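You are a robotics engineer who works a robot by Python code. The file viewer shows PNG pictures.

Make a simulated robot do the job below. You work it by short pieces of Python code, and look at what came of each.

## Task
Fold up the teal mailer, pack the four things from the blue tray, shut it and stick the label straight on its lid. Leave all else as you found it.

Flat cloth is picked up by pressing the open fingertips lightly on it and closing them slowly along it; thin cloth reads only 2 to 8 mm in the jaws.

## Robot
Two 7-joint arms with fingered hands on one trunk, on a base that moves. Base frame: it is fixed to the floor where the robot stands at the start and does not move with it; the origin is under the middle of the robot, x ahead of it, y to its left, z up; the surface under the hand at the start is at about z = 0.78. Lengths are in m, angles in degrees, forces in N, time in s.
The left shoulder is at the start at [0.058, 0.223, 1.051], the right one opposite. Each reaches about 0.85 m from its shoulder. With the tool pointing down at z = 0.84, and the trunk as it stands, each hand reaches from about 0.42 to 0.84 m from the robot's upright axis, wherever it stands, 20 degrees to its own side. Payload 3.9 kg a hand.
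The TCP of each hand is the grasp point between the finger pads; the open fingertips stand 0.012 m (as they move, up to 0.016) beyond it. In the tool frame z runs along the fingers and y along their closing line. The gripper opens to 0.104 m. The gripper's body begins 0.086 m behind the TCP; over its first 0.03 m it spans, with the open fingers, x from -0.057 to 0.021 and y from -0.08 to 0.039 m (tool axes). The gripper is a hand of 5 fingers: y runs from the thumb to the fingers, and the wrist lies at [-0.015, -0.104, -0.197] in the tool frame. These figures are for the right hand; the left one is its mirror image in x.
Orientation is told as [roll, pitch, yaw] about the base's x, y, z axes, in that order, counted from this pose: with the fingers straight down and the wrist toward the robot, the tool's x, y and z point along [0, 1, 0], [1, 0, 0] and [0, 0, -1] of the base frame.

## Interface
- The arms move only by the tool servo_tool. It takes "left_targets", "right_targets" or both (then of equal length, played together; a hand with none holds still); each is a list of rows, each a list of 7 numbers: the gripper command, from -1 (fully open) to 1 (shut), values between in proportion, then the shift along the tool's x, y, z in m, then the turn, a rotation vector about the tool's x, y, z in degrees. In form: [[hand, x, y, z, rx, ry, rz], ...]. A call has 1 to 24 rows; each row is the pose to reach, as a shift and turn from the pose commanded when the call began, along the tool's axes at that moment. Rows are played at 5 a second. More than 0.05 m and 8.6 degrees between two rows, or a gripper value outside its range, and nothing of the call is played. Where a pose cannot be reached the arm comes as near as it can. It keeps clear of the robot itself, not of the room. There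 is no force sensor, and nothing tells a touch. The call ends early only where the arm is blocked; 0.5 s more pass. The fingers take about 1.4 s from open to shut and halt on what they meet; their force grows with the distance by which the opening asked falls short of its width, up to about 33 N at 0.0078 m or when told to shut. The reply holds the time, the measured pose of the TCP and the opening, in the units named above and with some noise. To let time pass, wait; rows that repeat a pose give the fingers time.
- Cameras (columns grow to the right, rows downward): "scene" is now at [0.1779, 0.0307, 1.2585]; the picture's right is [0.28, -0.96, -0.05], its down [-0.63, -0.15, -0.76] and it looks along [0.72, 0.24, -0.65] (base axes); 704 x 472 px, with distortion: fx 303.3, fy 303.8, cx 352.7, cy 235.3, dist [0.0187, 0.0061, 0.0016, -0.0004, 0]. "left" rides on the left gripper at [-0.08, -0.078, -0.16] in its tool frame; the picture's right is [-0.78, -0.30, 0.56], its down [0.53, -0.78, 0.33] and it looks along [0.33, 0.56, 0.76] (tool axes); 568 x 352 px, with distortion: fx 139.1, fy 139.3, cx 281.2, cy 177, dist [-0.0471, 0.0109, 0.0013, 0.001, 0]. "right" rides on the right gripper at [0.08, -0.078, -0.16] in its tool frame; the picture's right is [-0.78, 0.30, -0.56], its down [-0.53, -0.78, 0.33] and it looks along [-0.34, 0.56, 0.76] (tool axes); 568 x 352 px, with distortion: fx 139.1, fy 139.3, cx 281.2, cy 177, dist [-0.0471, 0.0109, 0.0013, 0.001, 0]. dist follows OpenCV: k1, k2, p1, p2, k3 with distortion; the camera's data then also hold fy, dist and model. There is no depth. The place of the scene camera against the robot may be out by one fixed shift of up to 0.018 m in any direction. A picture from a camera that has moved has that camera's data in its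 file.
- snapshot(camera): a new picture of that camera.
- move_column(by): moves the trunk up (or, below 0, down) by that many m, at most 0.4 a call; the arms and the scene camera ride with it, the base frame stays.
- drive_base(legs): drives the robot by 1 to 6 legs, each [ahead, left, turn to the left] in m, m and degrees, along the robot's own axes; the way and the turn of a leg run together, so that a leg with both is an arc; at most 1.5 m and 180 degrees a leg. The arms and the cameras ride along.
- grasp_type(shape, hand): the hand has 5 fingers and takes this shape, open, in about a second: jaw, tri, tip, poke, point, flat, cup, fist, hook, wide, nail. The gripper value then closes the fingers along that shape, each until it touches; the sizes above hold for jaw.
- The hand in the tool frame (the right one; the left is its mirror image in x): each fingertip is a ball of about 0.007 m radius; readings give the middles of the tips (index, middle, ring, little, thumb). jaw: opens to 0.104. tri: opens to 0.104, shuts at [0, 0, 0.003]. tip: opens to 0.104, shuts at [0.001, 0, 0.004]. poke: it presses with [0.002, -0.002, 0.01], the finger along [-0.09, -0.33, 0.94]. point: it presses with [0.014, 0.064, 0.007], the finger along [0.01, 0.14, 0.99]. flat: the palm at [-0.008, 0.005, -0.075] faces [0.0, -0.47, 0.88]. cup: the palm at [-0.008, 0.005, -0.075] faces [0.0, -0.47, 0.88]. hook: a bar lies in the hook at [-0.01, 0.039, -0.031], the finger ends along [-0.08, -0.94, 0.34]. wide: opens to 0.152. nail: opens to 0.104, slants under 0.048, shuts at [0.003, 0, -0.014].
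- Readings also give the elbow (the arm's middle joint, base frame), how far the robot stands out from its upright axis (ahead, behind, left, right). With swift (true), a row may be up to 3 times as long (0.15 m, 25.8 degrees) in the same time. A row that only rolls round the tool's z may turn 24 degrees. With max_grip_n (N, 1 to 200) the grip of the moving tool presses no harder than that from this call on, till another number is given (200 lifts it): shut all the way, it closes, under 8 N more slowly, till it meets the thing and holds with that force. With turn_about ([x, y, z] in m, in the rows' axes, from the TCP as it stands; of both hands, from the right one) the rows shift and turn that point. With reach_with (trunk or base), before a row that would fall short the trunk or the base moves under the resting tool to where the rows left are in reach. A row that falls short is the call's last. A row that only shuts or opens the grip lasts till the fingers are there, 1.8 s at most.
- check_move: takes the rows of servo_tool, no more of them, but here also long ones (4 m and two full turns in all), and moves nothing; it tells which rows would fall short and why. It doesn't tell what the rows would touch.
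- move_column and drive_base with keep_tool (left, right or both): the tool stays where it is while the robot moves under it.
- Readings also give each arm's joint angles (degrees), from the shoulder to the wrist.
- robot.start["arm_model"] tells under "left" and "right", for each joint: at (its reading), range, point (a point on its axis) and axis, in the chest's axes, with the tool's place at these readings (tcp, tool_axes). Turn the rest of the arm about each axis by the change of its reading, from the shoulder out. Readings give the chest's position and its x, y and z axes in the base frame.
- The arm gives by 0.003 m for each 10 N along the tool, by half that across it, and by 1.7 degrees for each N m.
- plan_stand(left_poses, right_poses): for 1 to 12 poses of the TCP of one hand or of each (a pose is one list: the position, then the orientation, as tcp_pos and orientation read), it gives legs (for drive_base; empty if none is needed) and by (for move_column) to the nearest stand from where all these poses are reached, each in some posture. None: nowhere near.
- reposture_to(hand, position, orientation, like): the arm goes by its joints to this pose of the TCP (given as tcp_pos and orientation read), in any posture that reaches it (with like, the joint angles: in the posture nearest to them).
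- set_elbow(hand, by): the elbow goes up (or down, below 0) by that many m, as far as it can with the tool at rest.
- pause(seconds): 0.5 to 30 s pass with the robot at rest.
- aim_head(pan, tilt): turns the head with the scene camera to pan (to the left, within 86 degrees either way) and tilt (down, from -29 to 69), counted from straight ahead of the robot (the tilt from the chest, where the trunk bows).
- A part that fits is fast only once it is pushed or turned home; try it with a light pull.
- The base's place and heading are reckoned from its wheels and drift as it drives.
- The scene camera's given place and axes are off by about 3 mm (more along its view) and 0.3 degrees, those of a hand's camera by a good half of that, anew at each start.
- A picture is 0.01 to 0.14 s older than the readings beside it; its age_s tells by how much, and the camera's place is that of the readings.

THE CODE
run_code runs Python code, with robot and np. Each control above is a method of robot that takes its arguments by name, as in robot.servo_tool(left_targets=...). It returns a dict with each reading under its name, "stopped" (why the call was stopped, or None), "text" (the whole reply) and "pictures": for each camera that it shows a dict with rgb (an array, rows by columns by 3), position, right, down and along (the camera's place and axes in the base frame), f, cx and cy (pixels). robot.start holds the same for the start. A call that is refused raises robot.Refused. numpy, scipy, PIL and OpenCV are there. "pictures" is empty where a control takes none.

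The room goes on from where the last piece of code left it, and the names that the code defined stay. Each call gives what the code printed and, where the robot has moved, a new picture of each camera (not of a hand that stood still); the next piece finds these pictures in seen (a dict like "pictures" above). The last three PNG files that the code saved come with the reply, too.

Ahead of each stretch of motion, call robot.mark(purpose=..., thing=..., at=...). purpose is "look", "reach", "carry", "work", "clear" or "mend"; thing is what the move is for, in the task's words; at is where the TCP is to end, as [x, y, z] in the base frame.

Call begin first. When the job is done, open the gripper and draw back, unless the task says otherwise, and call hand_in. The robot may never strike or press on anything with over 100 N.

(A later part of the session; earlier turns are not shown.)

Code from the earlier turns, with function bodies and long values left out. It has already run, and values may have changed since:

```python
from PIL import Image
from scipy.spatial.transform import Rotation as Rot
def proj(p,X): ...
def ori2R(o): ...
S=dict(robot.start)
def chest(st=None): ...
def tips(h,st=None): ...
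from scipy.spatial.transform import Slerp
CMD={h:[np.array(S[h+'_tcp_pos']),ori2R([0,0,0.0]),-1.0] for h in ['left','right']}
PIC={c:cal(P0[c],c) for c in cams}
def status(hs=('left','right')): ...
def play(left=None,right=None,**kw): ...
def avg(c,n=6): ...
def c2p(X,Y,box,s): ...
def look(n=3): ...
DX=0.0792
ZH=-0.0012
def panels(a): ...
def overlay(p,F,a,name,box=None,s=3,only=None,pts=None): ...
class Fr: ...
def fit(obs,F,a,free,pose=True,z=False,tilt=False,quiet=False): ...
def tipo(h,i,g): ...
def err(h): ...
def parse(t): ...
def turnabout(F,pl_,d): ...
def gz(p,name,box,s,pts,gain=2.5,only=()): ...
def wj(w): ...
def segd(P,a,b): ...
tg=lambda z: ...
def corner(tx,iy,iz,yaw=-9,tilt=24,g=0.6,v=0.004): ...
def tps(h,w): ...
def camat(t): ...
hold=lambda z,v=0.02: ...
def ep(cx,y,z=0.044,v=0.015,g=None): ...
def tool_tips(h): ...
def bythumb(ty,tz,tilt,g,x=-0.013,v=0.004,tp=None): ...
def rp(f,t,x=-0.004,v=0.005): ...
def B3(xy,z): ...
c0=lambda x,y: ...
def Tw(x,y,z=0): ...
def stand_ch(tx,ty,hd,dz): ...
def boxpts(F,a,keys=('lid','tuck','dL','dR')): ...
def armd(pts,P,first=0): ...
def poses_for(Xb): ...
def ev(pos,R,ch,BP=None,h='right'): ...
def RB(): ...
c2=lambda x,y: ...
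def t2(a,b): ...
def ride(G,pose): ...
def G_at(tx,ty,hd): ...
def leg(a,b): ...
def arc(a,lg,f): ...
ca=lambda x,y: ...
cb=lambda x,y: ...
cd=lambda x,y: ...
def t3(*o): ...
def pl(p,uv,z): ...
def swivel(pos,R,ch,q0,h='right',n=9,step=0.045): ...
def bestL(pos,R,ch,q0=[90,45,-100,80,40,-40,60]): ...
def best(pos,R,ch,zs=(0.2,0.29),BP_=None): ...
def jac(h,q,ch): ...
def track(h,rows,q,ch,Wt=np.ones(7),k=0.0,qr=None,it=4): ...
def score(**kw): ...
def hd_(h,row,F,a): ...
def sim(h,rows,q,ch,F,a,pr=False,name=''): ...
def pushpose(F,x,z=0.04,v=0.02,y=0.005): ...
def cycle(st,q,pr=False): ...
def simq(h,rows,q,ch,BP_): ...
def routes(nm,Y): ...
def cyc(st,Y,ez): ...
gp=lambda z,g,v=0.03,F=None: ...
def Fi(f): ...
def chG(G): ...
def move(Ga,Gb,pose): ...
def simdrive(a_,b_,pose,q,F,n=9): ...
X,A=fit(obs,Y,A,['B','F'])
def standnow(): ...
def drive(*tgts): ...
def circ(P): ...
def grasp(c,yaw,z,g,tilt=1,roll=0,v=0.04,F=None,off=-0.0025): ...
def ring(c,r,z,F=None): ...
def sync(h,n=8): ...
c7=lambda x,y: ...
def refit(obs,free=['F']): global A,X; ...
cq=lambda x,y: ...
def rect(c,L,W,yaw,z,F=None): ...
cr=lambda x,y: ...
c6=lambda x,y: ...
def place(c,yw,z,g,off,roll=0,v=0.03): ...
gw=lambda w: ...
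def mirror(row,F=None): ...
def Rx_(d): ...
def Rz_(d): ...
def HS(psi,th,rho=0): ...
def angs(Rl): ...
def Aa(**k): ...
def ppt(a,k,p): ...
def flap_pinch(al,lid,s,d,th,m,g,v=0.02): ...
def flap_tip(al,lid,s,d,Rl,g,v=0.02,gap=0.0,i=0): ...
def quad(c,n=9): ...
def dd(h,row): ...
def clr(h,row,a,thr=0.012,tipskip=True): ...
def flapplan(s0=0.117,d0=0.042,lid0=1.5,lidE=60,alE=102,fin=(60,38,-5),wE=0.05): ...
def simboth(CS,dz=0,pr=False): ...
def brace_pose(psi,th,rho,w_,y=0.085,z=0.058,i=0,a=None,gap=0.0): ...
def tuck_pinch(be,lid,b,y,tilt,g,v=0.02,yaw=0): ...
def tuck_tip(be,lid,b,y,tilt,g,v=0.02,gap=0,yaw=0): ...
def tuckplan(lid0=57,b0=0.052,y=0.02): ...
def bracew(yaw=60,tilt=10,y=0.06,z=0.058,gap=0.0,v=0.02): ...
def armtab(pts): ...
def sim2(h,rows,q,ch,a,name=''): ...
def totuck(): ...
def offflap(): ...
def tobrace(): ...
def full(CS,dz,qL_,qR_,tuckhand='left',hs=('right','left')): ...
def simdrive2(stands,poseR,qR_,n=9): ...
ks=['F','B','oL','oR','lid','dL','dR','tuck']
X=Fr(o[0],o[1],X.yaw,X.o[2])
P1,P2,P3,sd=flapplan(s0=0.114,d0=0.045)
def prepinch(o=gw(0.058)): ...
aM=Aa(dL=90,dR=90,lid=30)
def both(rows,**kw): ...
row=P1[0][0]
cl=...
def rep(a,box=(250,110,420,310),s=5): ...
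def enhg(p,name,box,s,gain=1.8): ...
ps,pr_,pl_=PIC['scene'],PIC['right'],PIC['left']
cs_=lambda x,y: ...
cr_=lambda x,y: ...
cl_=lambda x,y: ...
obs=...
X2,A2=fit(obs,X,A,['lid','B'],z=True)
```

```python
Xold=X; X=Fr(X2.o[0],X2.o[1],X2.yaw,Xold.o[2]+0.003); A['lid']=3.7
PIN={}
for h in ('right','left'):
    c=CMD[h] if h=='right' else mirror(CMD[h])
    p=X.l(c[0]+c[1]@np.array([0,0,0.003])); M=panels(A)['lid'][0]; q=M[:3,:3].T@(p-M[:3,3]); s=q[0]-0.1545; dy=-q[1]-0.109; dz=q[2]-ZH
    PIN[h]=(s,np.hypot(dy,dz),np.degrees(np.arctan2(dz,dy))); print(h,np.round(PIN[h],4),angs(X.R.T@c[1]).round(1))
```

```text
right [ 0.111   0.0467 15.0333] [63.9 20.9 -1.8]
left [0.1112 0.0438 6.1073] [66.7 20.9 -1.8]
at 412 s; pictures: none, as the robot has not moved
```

```python
def flapplan2(s0,d0,al0,lid0,lidE=60,alE=102,fin=(60,38,-5),wE=0.05):
    P1=[]
    for al in (15,21,28,36,45,54,62,70):
        m=np.interp(al,[10,70],[-15,18]); al_=al+(al0-10)*np.interp(al,[10,45],[1,0]); P1.append(flap_pinch(al_,lid0,s0,d0,20,m+(al_-al),1.0))
    row,a=P1[-1]; M=panels(a)['dR'][0]; Rl=X.R.T@row[1]; c=M[:3,:3].T@(X.l(row[0])+Rl@tipo('right',0,gw(0.003))-M[:3,3]); s,d=c[0]-0.1545,-c[1]-0.109
    Rrel=M[:3,:3].T@Rl; Rf=HS(*fin); sl=Slerp([0,1],Rot.from_matrix([Rl,Rf])); P2=[];P3=[]
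    st=[(77,lid0,0.0,0.010),(84,lid0,0.08,0.021),(91,lid0,0.18,0.033),(97,lid0,0.3,0.043),(alE,lid0,0.42,wE)]
    n3=11; u=np.linspace(0,1,n3+1)[1:]; ss=u*u*(3-2*u)*0.5+u*0.5
    st3=[(alE,lid0+(lidE-lid0)*k,min(1,0.42+0.58*k*1.4),wE) for k in ss]
    for j,(al,lid,f,w_) in enumerate(st+st3):
        a=Aa(dR=al,dL=al,lid=lid); M=panels(a)['dR'][0][:3,:3]; Rl=sl(f).as_matrix(); Rr=M.T@Rl; om=Rot.from_matrix(Rr@Rrel.T).as_rotvec(); Rrel=Rr
        dv=0.007*np.cross(om,np.array([0,0,-1.])); s+=dv[0]; d+=-dv[1]
        (P2 if j<len(st) else P3).append(flap_tip(al,lid,s,d,Rl,gw(w_)))
    return P1,P2,P3,(s,d)
FP={h:flapplan2(PIN[h][0],PIN[h][1],PIN[h][2],A['lid']) for h in PIN}
for h in FP: print(h,FP[h][3],[ (X.l(r[0]).round(3).tolist(),angs(X.R.T@r[1]).round().tolist()) for r,a in FP[h][0][:2]])
def playFP(k,sl=slice(None),**kw): return play(right=[r[:3] for r,a in FP['right'][k][sl]],left=[mirror(r)[:3] for r,a in FP['left'][k][sl]],**kw)
r=playFP(0); rep(FP['right'][0][-1][1])
```

```text
right (np.float64(0.11873074019114328), np.float64(0.03391668976364259)) [([0.072, -0.156, 0.186], [63.0, 20.0, -1.0]), ([0.068, -0.154, 0.186], [60.0, 21.0, -1.0])]
left (np.float64(0.11892589608675243), np.float64(0.03092662777697358)) [([0.079, -0.154, 0.186], [62.0, 20.0, -4.0]), ([0.074, -0.153, 0.186], [60.0, 20.0, -3.0])]
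left w 0.0 err [-0.8  3.6  1.3] [[0.053, 0.13, 0.194], [0.048, 0.135, 0.176], [0.043, 0.123, 0.188]]
right w 0.0 err [ 1.5 -7.7  0. ] [[0.052, -0.136, 0.187], [0.046, -0.139, 0.175], [0.041, -0.127, 0.186]]
at 414 s; pictures: scene, right, left, s.png, a.png, b.png
```

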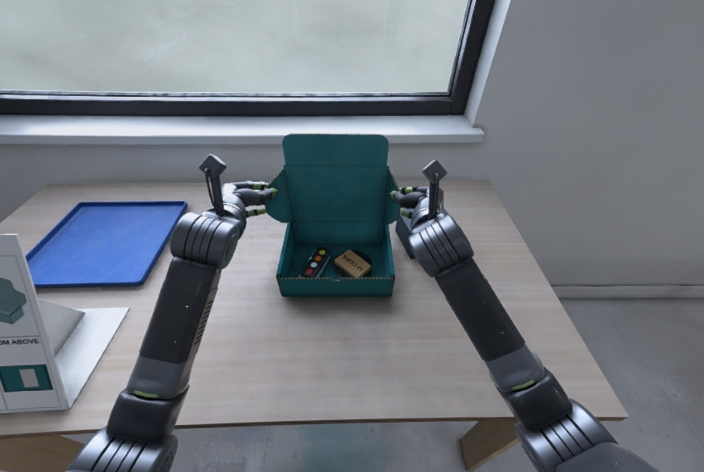

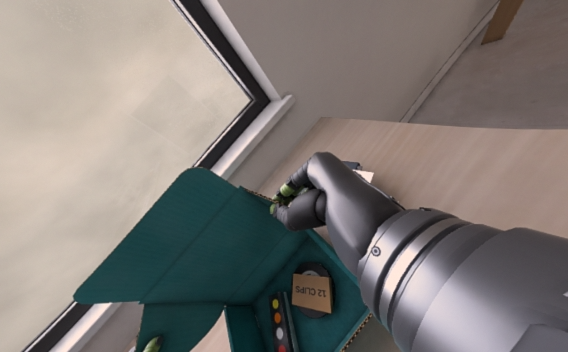

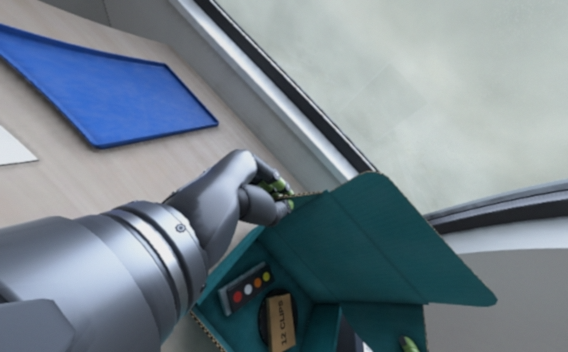

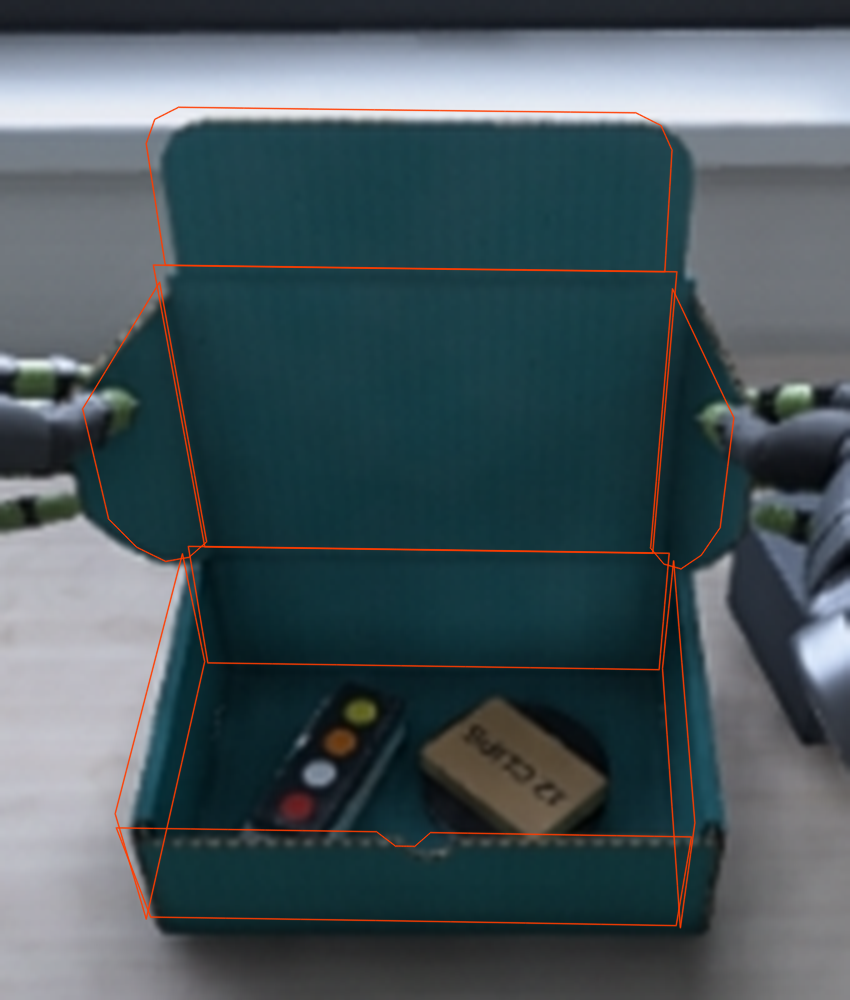

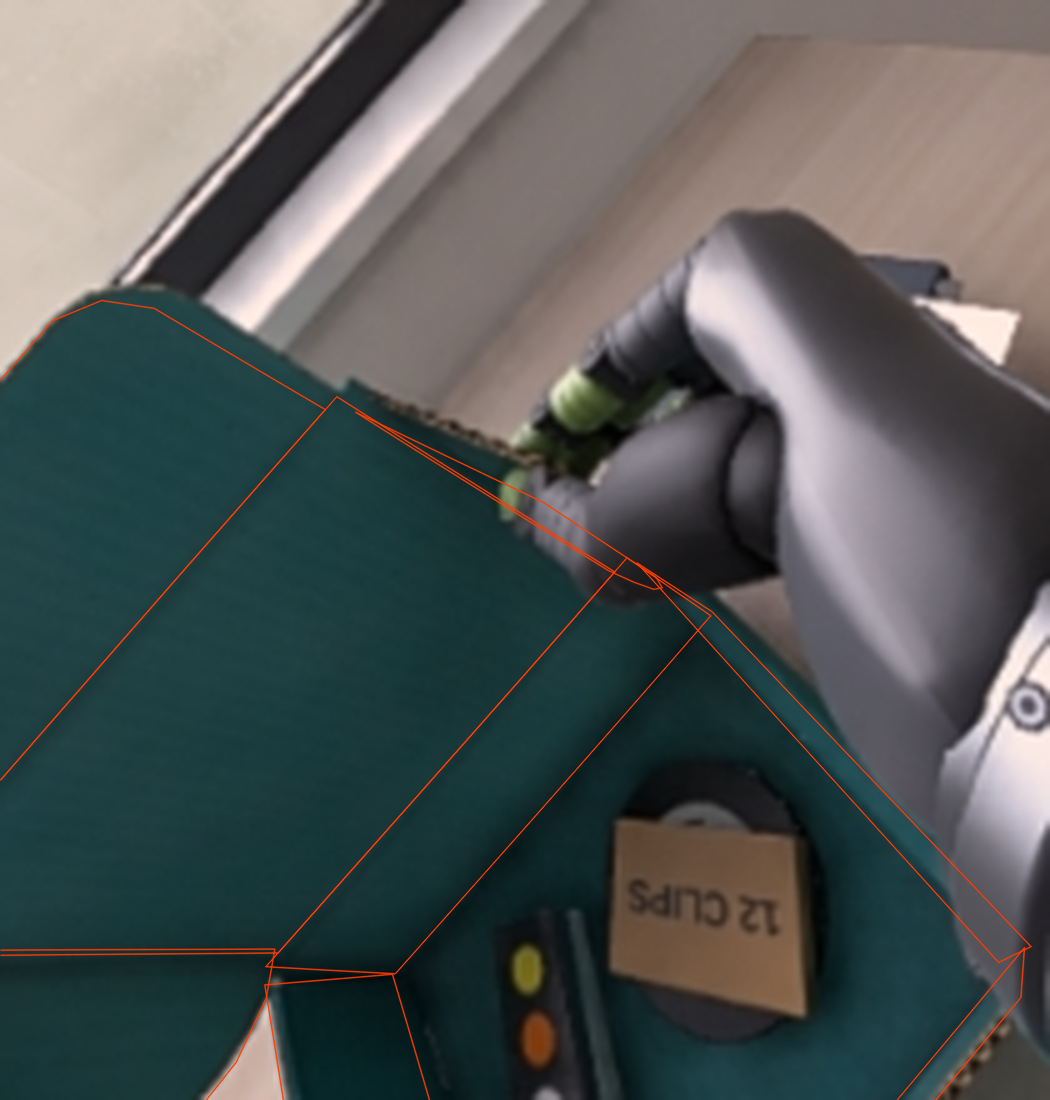

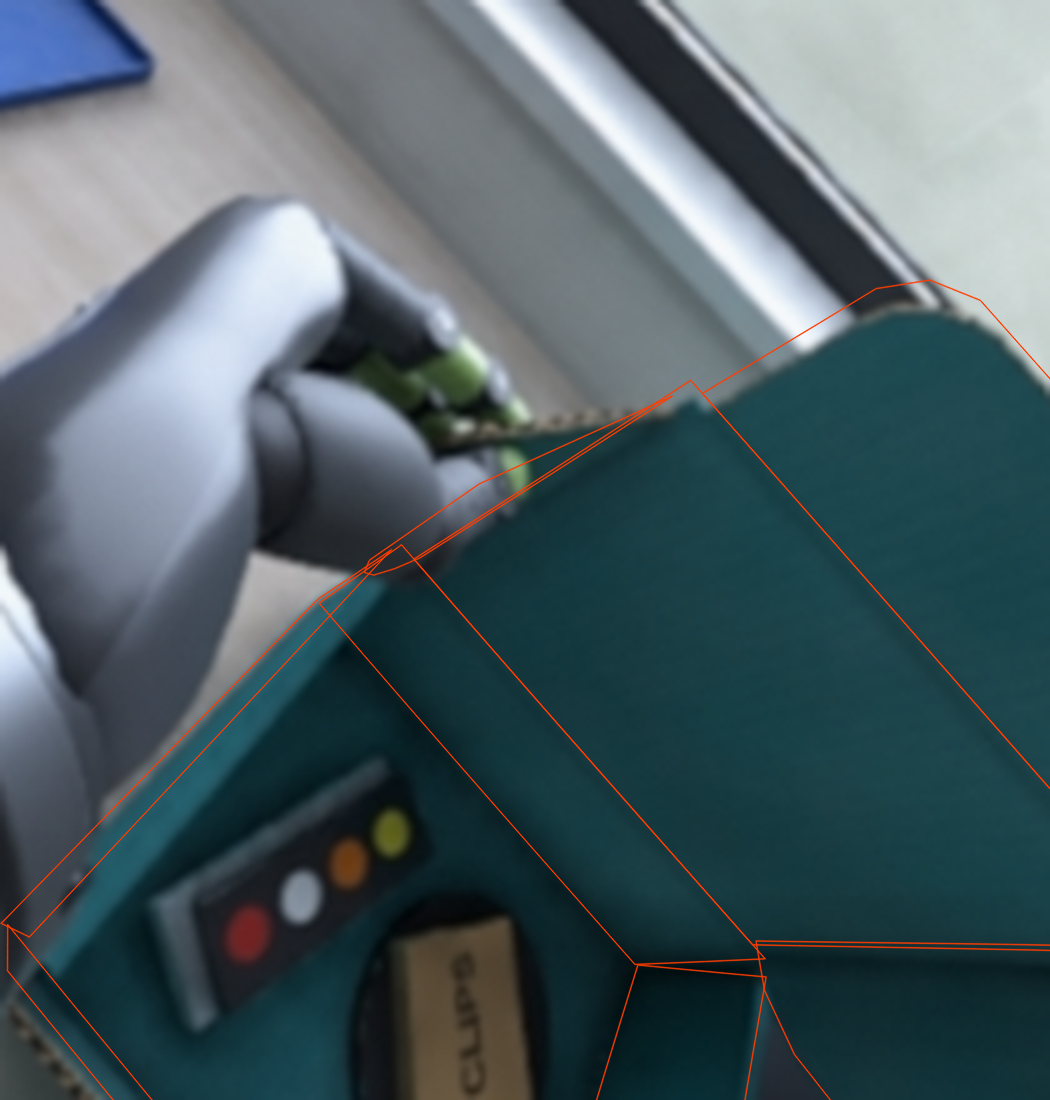

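```python
status(); look(6)
for h in ('left','right'):
    rs=avg(h,6); pc=np.mean([r['pictures'][h]['position'] for r in rs],0); Rm_=ori2R(S[h+'_orientation']); pm=pc-Rm_@np.array([0.08 if h=='right' else -0.08,-0.078,-0.16])
    print(h,(X.R.T@(pm-CMD[h][0])*1000).round(1),np.degrees(X.R.T@Rot.from_matrix(Rm_@CMD[h][1].T).as_rotvec()).round(2))
enhg(PIC['scene'],'s.png',(250,120,420,305),6)
enhg(PIC['right'],'a.png',(100,150,380,352),4.5); enhg(PIC['left'],'b.png',(188,150,468,352),4.5)
```

```text
left B [0.2498 0.0333 0.1936] ori [-68.8, 6.8, 48.4] err [-0.5  3.7  1.3] 1.1 deg w 0.0 jaw q [27.3, 11.5, -12.9, 107.8, -1.3, -62.0, 100.3]
right B [ 0.1535 -0.213   0.1922] ori [69.5, 6.5, -58.9] err [ 0.8 -7.9  0. ] 0.6 deg w 0.0 jaw q [31.9, 11.6, -28.7, 106.3, -12.6, -66.4, 117.5]
t 414.4 stopped None chest [0.1859, 0.0657, 1.1579]
left [-1.7  4.9  0.1] [0.67 0.62 0.59]
right [ 1.8 -7.7  2.9] [-0.49 -0.12 -0.26]
at 414 s; pictures: s.png, a.png, b.png
```

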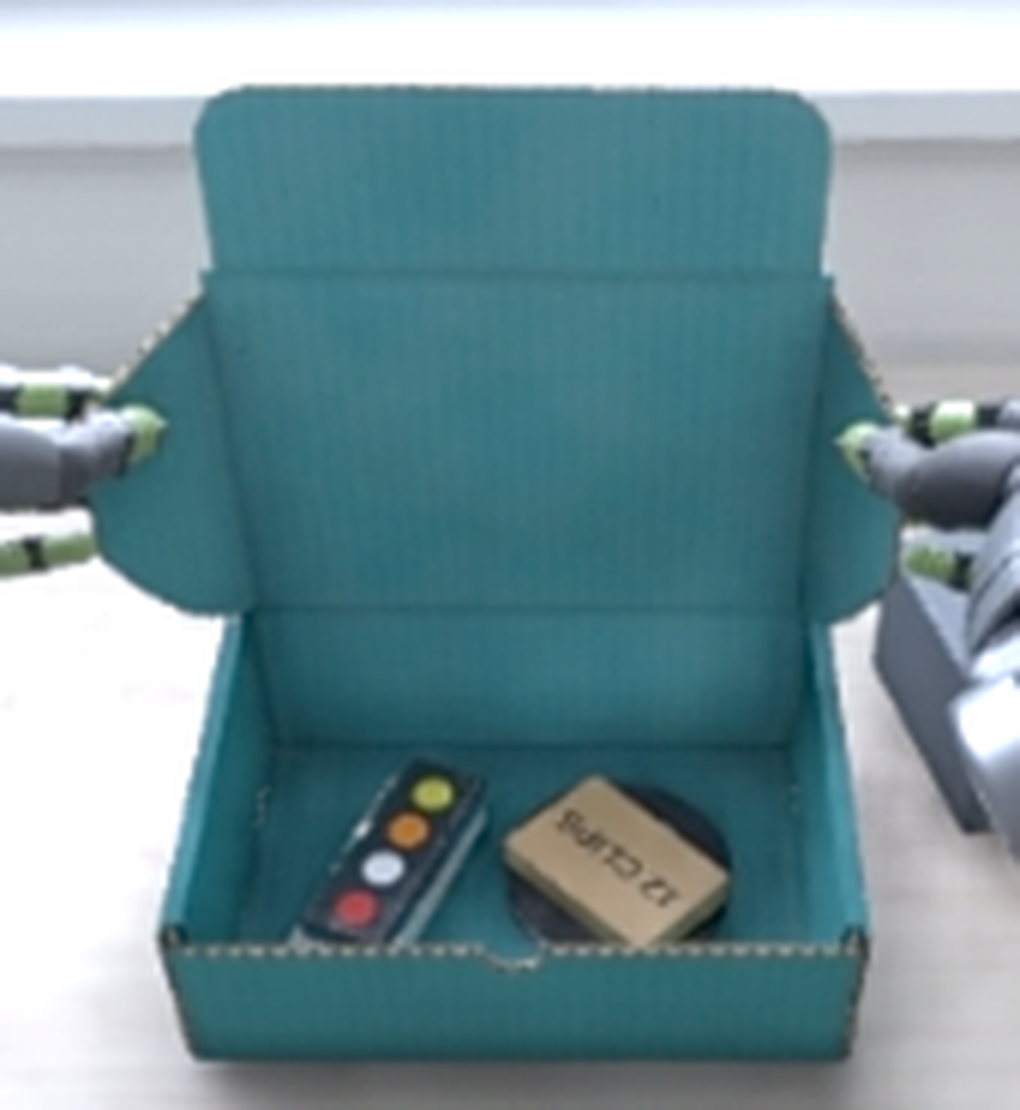

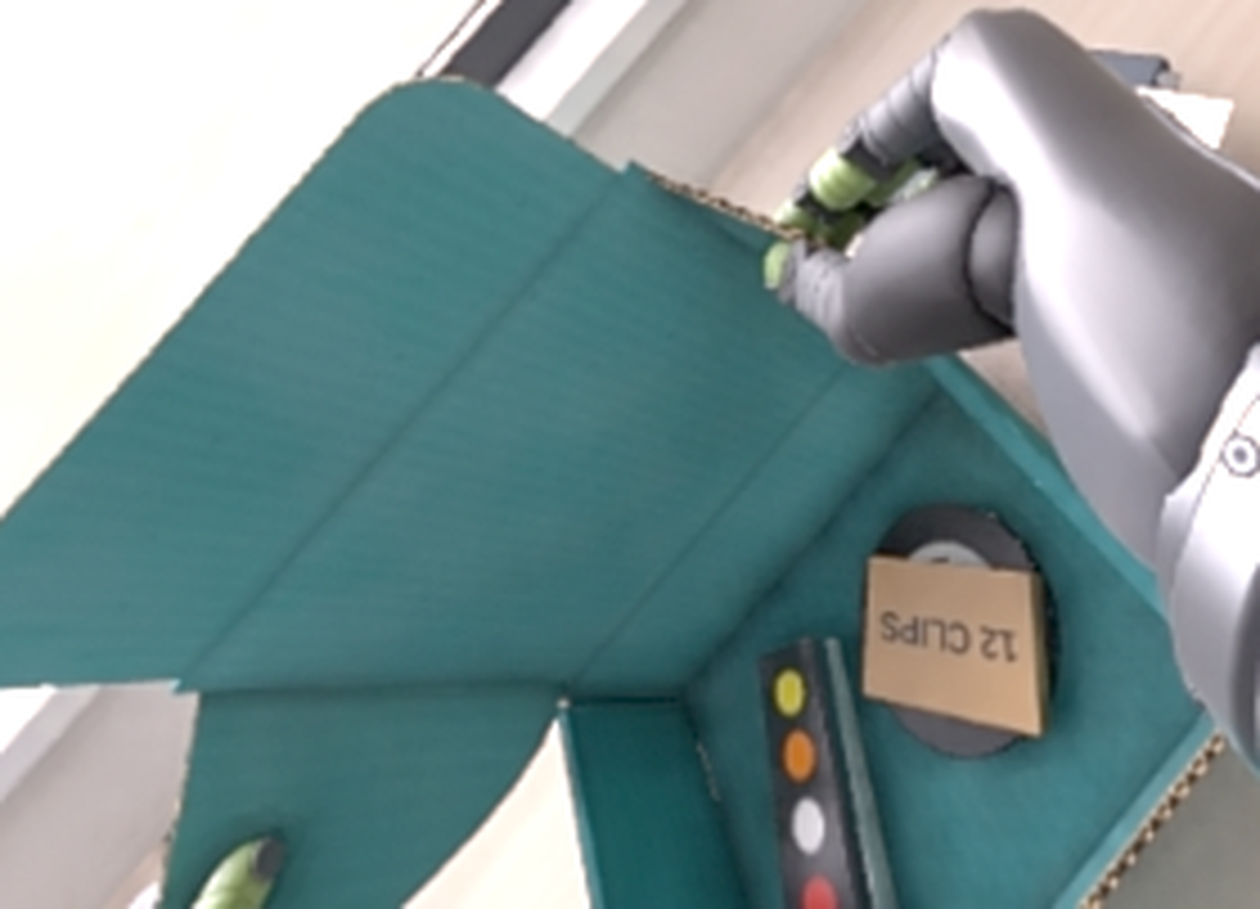

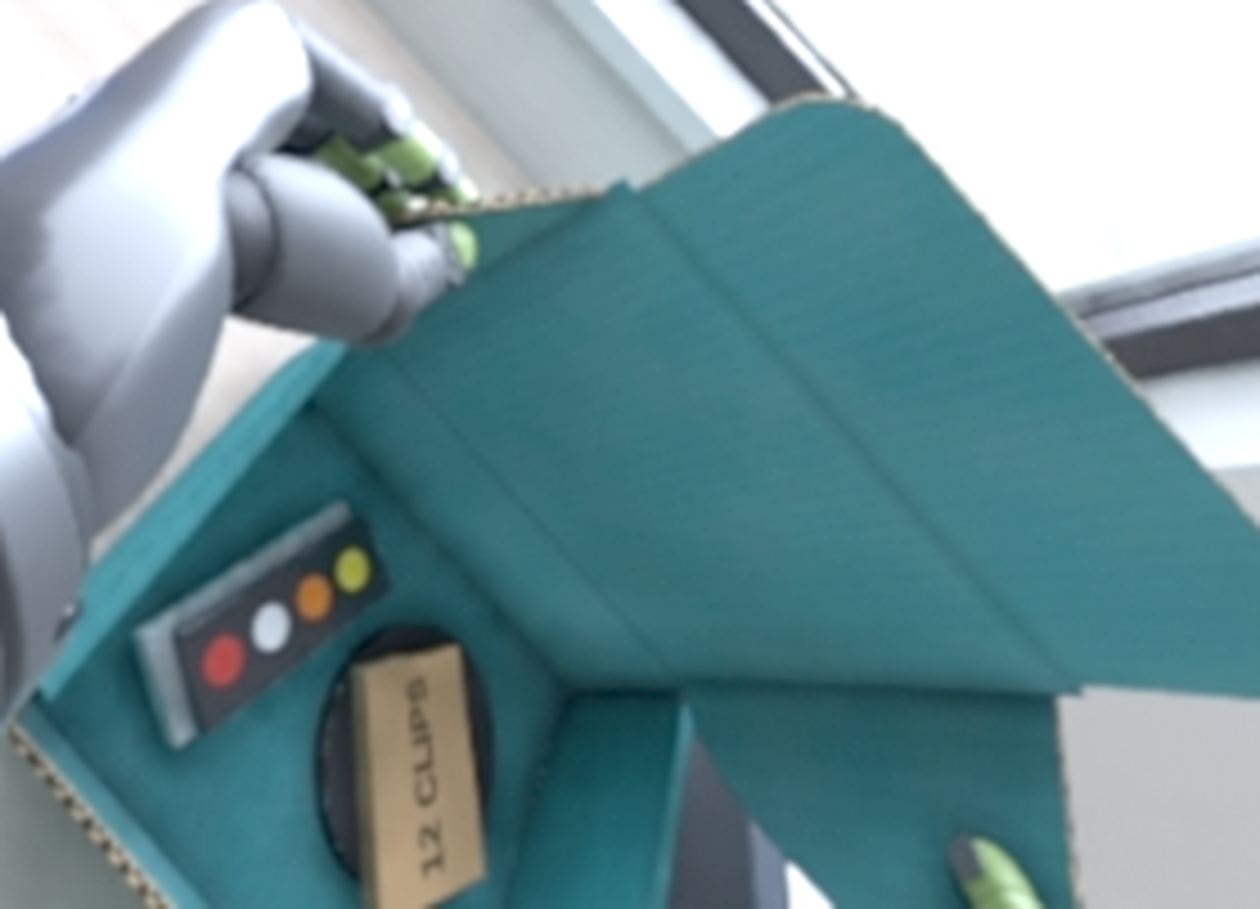

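```python
ps,pr_,pl_=PIC['scene'],PIC['right'],PIC['left']
cr_=lambda x,y:c2p(x,y,(100,150),4.5); cl_=lambda x,y:c2p(x,y,(188,150),4.5)
obs=[(ps,cs_(202,271),'lid',(0.3085,0.109)),(pr_,cr_(174,690),'lid',(0.3085,0.109)),(pl_,cl_(622,181),'lid',(0.3085,0.109)),
(ps,cs_(833,277),'lid',(0.3085,-0.109)),(pr_,cr_(633,162),'lid',(0.3085,-0.109)),(pl_,cl_(1082,693),'lid',(0.3085,-0.109)),
(ps,cs_(254,607),'lid',(0.1545,0.109)),(pr_,cr_(568,684),'lid',(0.1545,0.109)),
(ps,cs_(802,611),'lid',(0.1545,-0.109)),(pl_,cl_(672,680),'lid',(0.1545,-0.109)),
(ps,cs_(513,968),'F',(-0.1435,0)),(ps,cs_(192,1056),'base',(-DX-0.002,0.1215,-0.002)),(ps,cs_(849,1060),'base',(-DX-0.002,-0.1215,-0.002)),
(pr_,cr_(686,695),'base',(DX-0.001,0.1115)),(pl_,cl_(565,690),'base',(DX-0.001,-0.1115))]
X2,A2=fit(obs,X,A,['lid','B'],z=True); print(X.l(X2.o),X2.yaw-X.yaw)
for al in (55,60,65):
    a=dict(A2); a.update(dL=al,dR=al)
    for k,sg in (('dL',1),('dR',-1)):
        M=panels(a)[k][0]; P=np.array([[0.222,sg*0.175,0],[0.279,sg*0.175,0]])@M[:3,:3].T+M[:3,3]; print(al,k,((proj(ps,X2.w(P))+0.5-np.array([250,120]))*6-0.5).round().tolist())
for h in ('right','left'):
    t=X2.l(tips(h))*np.array([1,1 if h=='right' else -1,1]); M=panels(A2)['lid'][0]
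    q=((t[0]*0.65+t[1]*0.35+t[4])/2-M[:3,3])@M[:3,:3]; dy=-q[1]-0.109; dz=q[2]-ZH; print(h,'s %.4f d %.4f al %.1f'%(q[0]-0.1545,np.hypot(dy,dz),np.degrees(np.arctan2(dz,dy))))
```

```text
pose [0.7732 0.0521 0.7844] T [ 0.3235 -0.0277  0.0021] yaw -4.15 pitch 0.0 roll 0.0 {'lid': 2.9, 'B': 85.3} res [-1.2, -0.3, 1.8, 0.2, 0.6, 0.5, -1.3, -1.2, -0.6, 1.5, 0.7, 0.1, 0.2, 0.2, 1.8, 0.1, -1.2, -0.5, 2.2, 0.2, -0.4, -0.5, -0.7, 1.4, -0.4, 0.4, 0.1, -0.4, 1.3, -0.5]
[-0.0031475  -0.00665674 -0.00087688] 1.3042985515795404
55 dL [[104.0, 562.0], [71.0, 430.0]]
55 dR [[922.0, 561.0], [941.0, 430.0]]
60 dL [[116.0, 568.0], [84.0, 435.0]]
60 dR [[909.0, 567.0], [928.0, 435.0]]
65 dL [[130.0, 572.0], [98.0, 440.0]]
65 dR [[895.0, 571.0], [913.0, 439.0]]
right s 0.1100 d 0.0466 al 67.7
left s 0.1137 d 0.0430 al 56.1
at 414 s; pictures: none, as the robot has not moved
```

```python
X=Fr(X2.o[0],X2.o[1],X2.yaw,0.7823+0.0015); A['lid']=2.9; A['B']=85.0
def idx_on_flap(h,al,lid=None):
    t=X.l(tips(h))[0]*np.array([1,1 if h=='right' else -1,1]); M=panels(Aa(dR=al,lid=A['lid'] if lid is None else lid))['dR'][0]; q=(t-M[:3,3])@M[:3,:3]; return q[0]-0.1545,-q[1]-0.109,q[2]
def tipplan(s,d,Rl0,al0,lid0,steps,Rf,lead=0.0):
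    """steps: (alpha,lid,fraction of turn,width or None for shut,lead)"""
    Rrel=panels(Aa(dR=al0,lid=lid0))['dR'][0][:3,:3].T@Rl0; sl=Slerp([0,1],Rot.from_matrix([Rl0,Rf])); out=[]
    for al,lid,f,w_,ld in steps:
        M=panels(Aa(dR=al,lid=lid))['dR'][0][:3,:3]; Rl=sl(f).as_matrix(); Rr=M.T@Rl; om=Rot.from_matrix(Rr@Rrel.T).as_rotvec(); Rrel=Rr
        dv=0.007*np.cross(om,np.array([0,0,-1.])); s+=dv[0]; d+=-dv[1]
        row,a=flap_tip(al,lid,s,d,Rl,gw(w_ or 0.0005)); out.append(((row[0]+X.R@np.array([0,ld,0]),row[1],row[2] if w_ else 1.0),a))
    return out,(s,d)
TP={};SD={}
for h,al0 in (('left',56),('right',66)):
    s,d,zz=idx_on_flap(h,al0); c=CMD[h] if h=='right' else mirror(CMD[h]); Rl0=X.R.T@c[1]; print(h,round(s,4),round(d,4),round(zz,4),angs(Rl0).round())
    als=np.interp([1,2,3,4,5,6],[0,6],[al0,100]); 
    steps=[(al,A['lid'],f,w_,ld) for al,f,w_,ld in zip(als,(0,0.0,0.05,0.15,0.28,0.42),(None,0.008,0.02,0.032,0.043,0.05),(0.006,0.005,0.004,0.003,0.003,0.003))]
    TP[h],SD[h]=tipplan(s,d,Rl0,al0,A['lid'],steps,HS(60,38,-5)); print(SD[h],X.l(c[0]).round(3),[X.l(r[0]).round(3).tolist() for r,a in TP[h]])
def playTP(sl=slice(None),**kw): return play(right=[r[:3] for r,a in TP['right'][sl]],left=[mirror(r)[:3] for r,a in TP['left'][sl]],**kw)
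for h in TP: sim2(h,[(r if h=='right' else mirror(r)) for r,a in TP[h]],np.array(S[h+'_joint angles'],float),chest(),aM,'p2')
```

```text
left 0.1207 0.0403 -0.0057 [41. 20.  7.]
(np.float64(0.12178854105970909), np.float64(0.03368621774692589)) [ 0.052 -0.132  0.189] [[0.049, -0.126, 0.192], [0.045, -0.119, 0.193], [0.04, -0.111, 0.193], [0.035, -0.104, 0.194], [0.031, -0.097, 0.194], [0.028, -0.092, 0.194]]
right 0.1129 0.0439 -0.0058 [38. 20.  7.]
(np.float64(0.11401567610148144), np.float64(0.038326705034575026)) [ 0.043 -0.121  0.188] [[0.042, -0.122, 0.185], [0.039, -0.116, 0.185], [0.035, -0.108, 0.186], [0.03, -0.101, 0.186], [0.026, -0.095, 0.186], [0.023, -0.09, 0.186]]
l p2              6 rows e0 margin 33 arm-card 21 arm-table 11 arm-lid 13 hand-card 22 hand-disp 27 dq 4 [ 29  15 -18 111   6 -64  92] elbow [-0.06  0.25  0.1 ]
r p2              6 rows e0 margin 33 arm-card 58 arm-table 12 arm-lid 13 hand-card 53 hand-disp 8 dq 4 [ 35  15 -34 108  -3 -67 108] elbow [-0.05 -0.35  0.11]
at 414 s; pictures: none, as the robot has not moved
```

```python
r=playTP(); rep(TP['right'][-1][1]); print(S['left_joint angles'],S['right_joint angles'])
```

```text
left w 0.0506 err [ 0.1 -0.5  0.5] [[0.056, 0.108, 0.197], [0.05, 0.113, 0.182], [0.007, 0.067, 0.194]]
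right w 0.0526 err [ 0.4 -1.7  1.2] [[0.054, -0.111, 0.191], [0.047, -0.115, 0.175], [0.002, -0.067, 0.186]]
[29.8, 16.4, -19.9, 111.1, 5.8, -64.8, 94.3] [35.5, 17.1, -35.1, 108.9, -2.5, -66.6, 109.7]
at 417 s; pictures: scene, right, left, s.png, a.png, b.png
```

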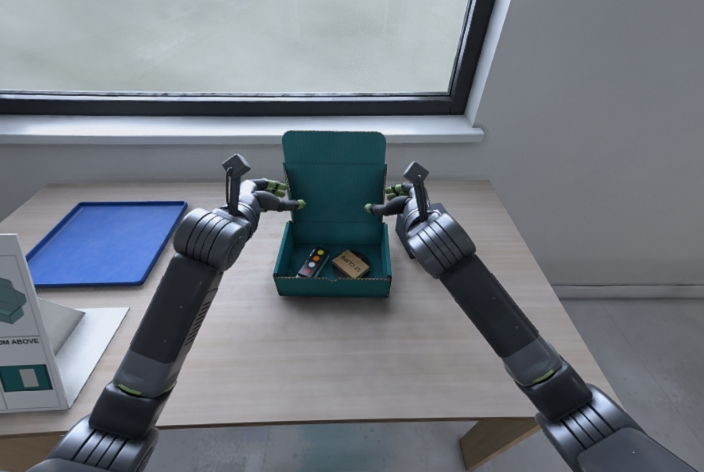

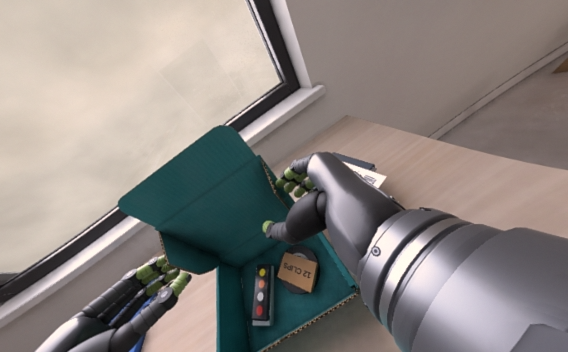

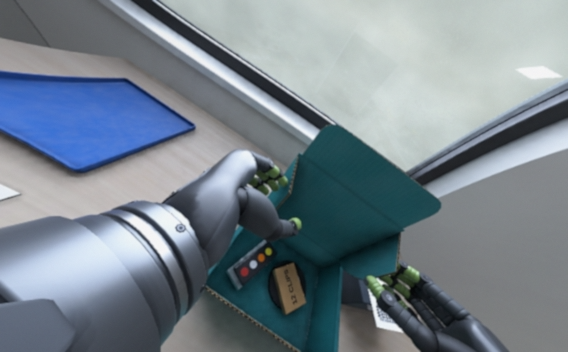

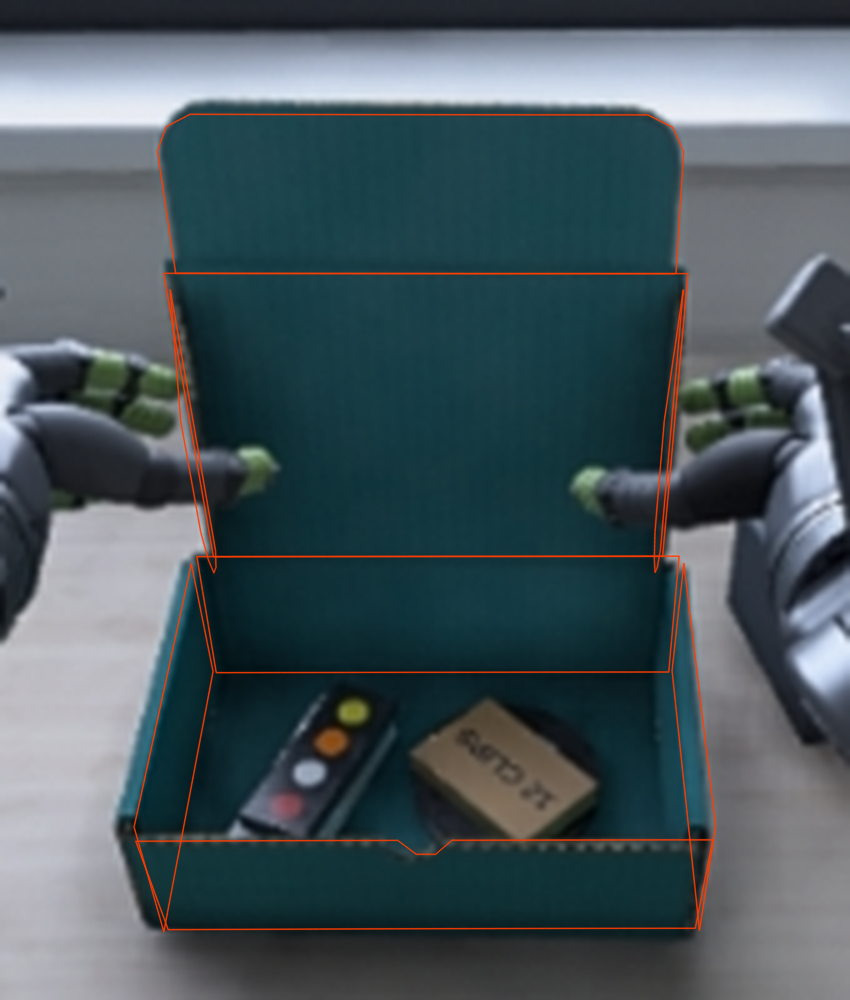

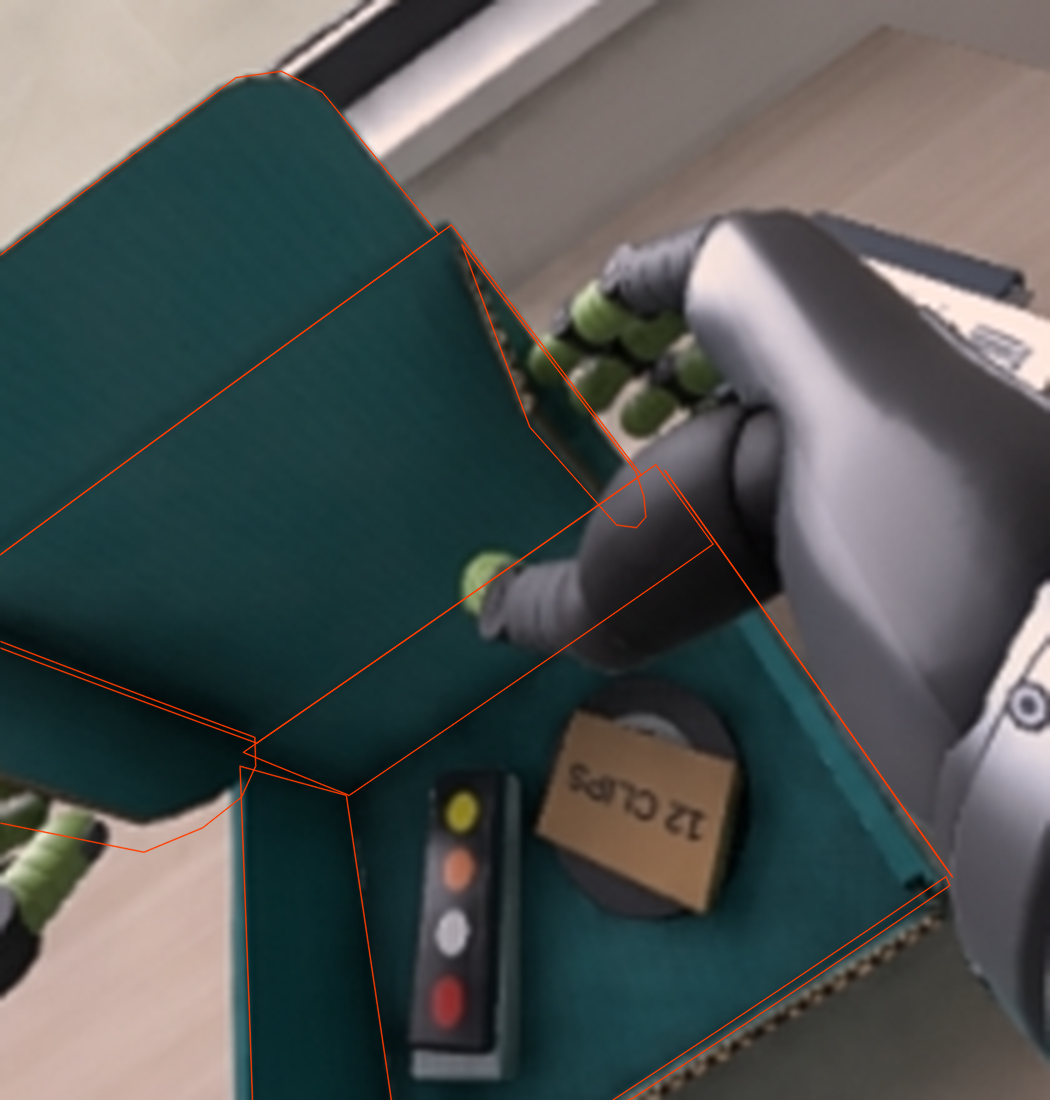

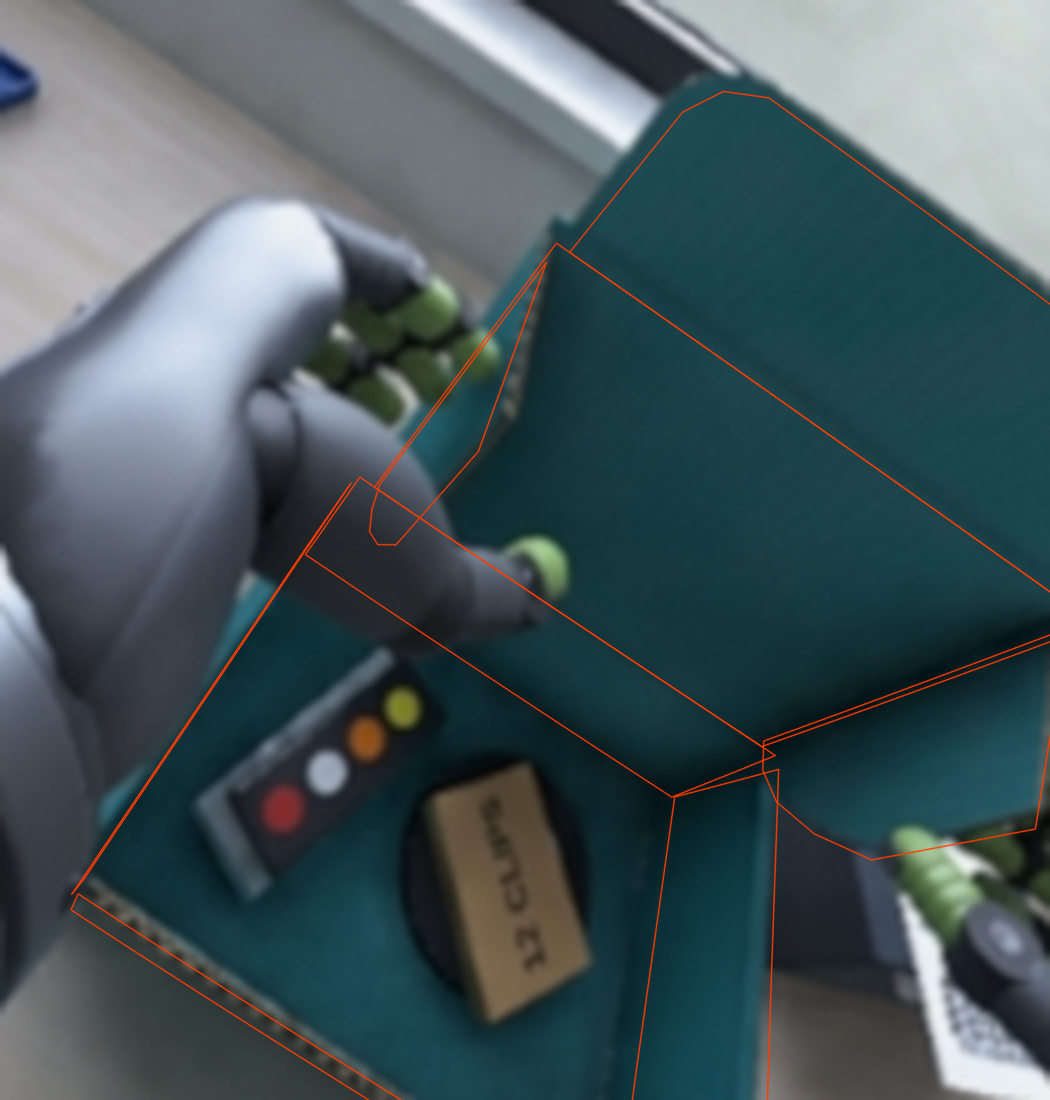

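```python
look(6)
enhg(PIC['scene'],'s.png',(250,120,420,305),6)
enhg(PIC['right'],'a.png',(100,110,380,352),4.5); enhg(PIC['left'],'b.png',(188,110,468,352),4.5)
```

```text
at 417 s; pictures: s.png, a.png, b.png
```

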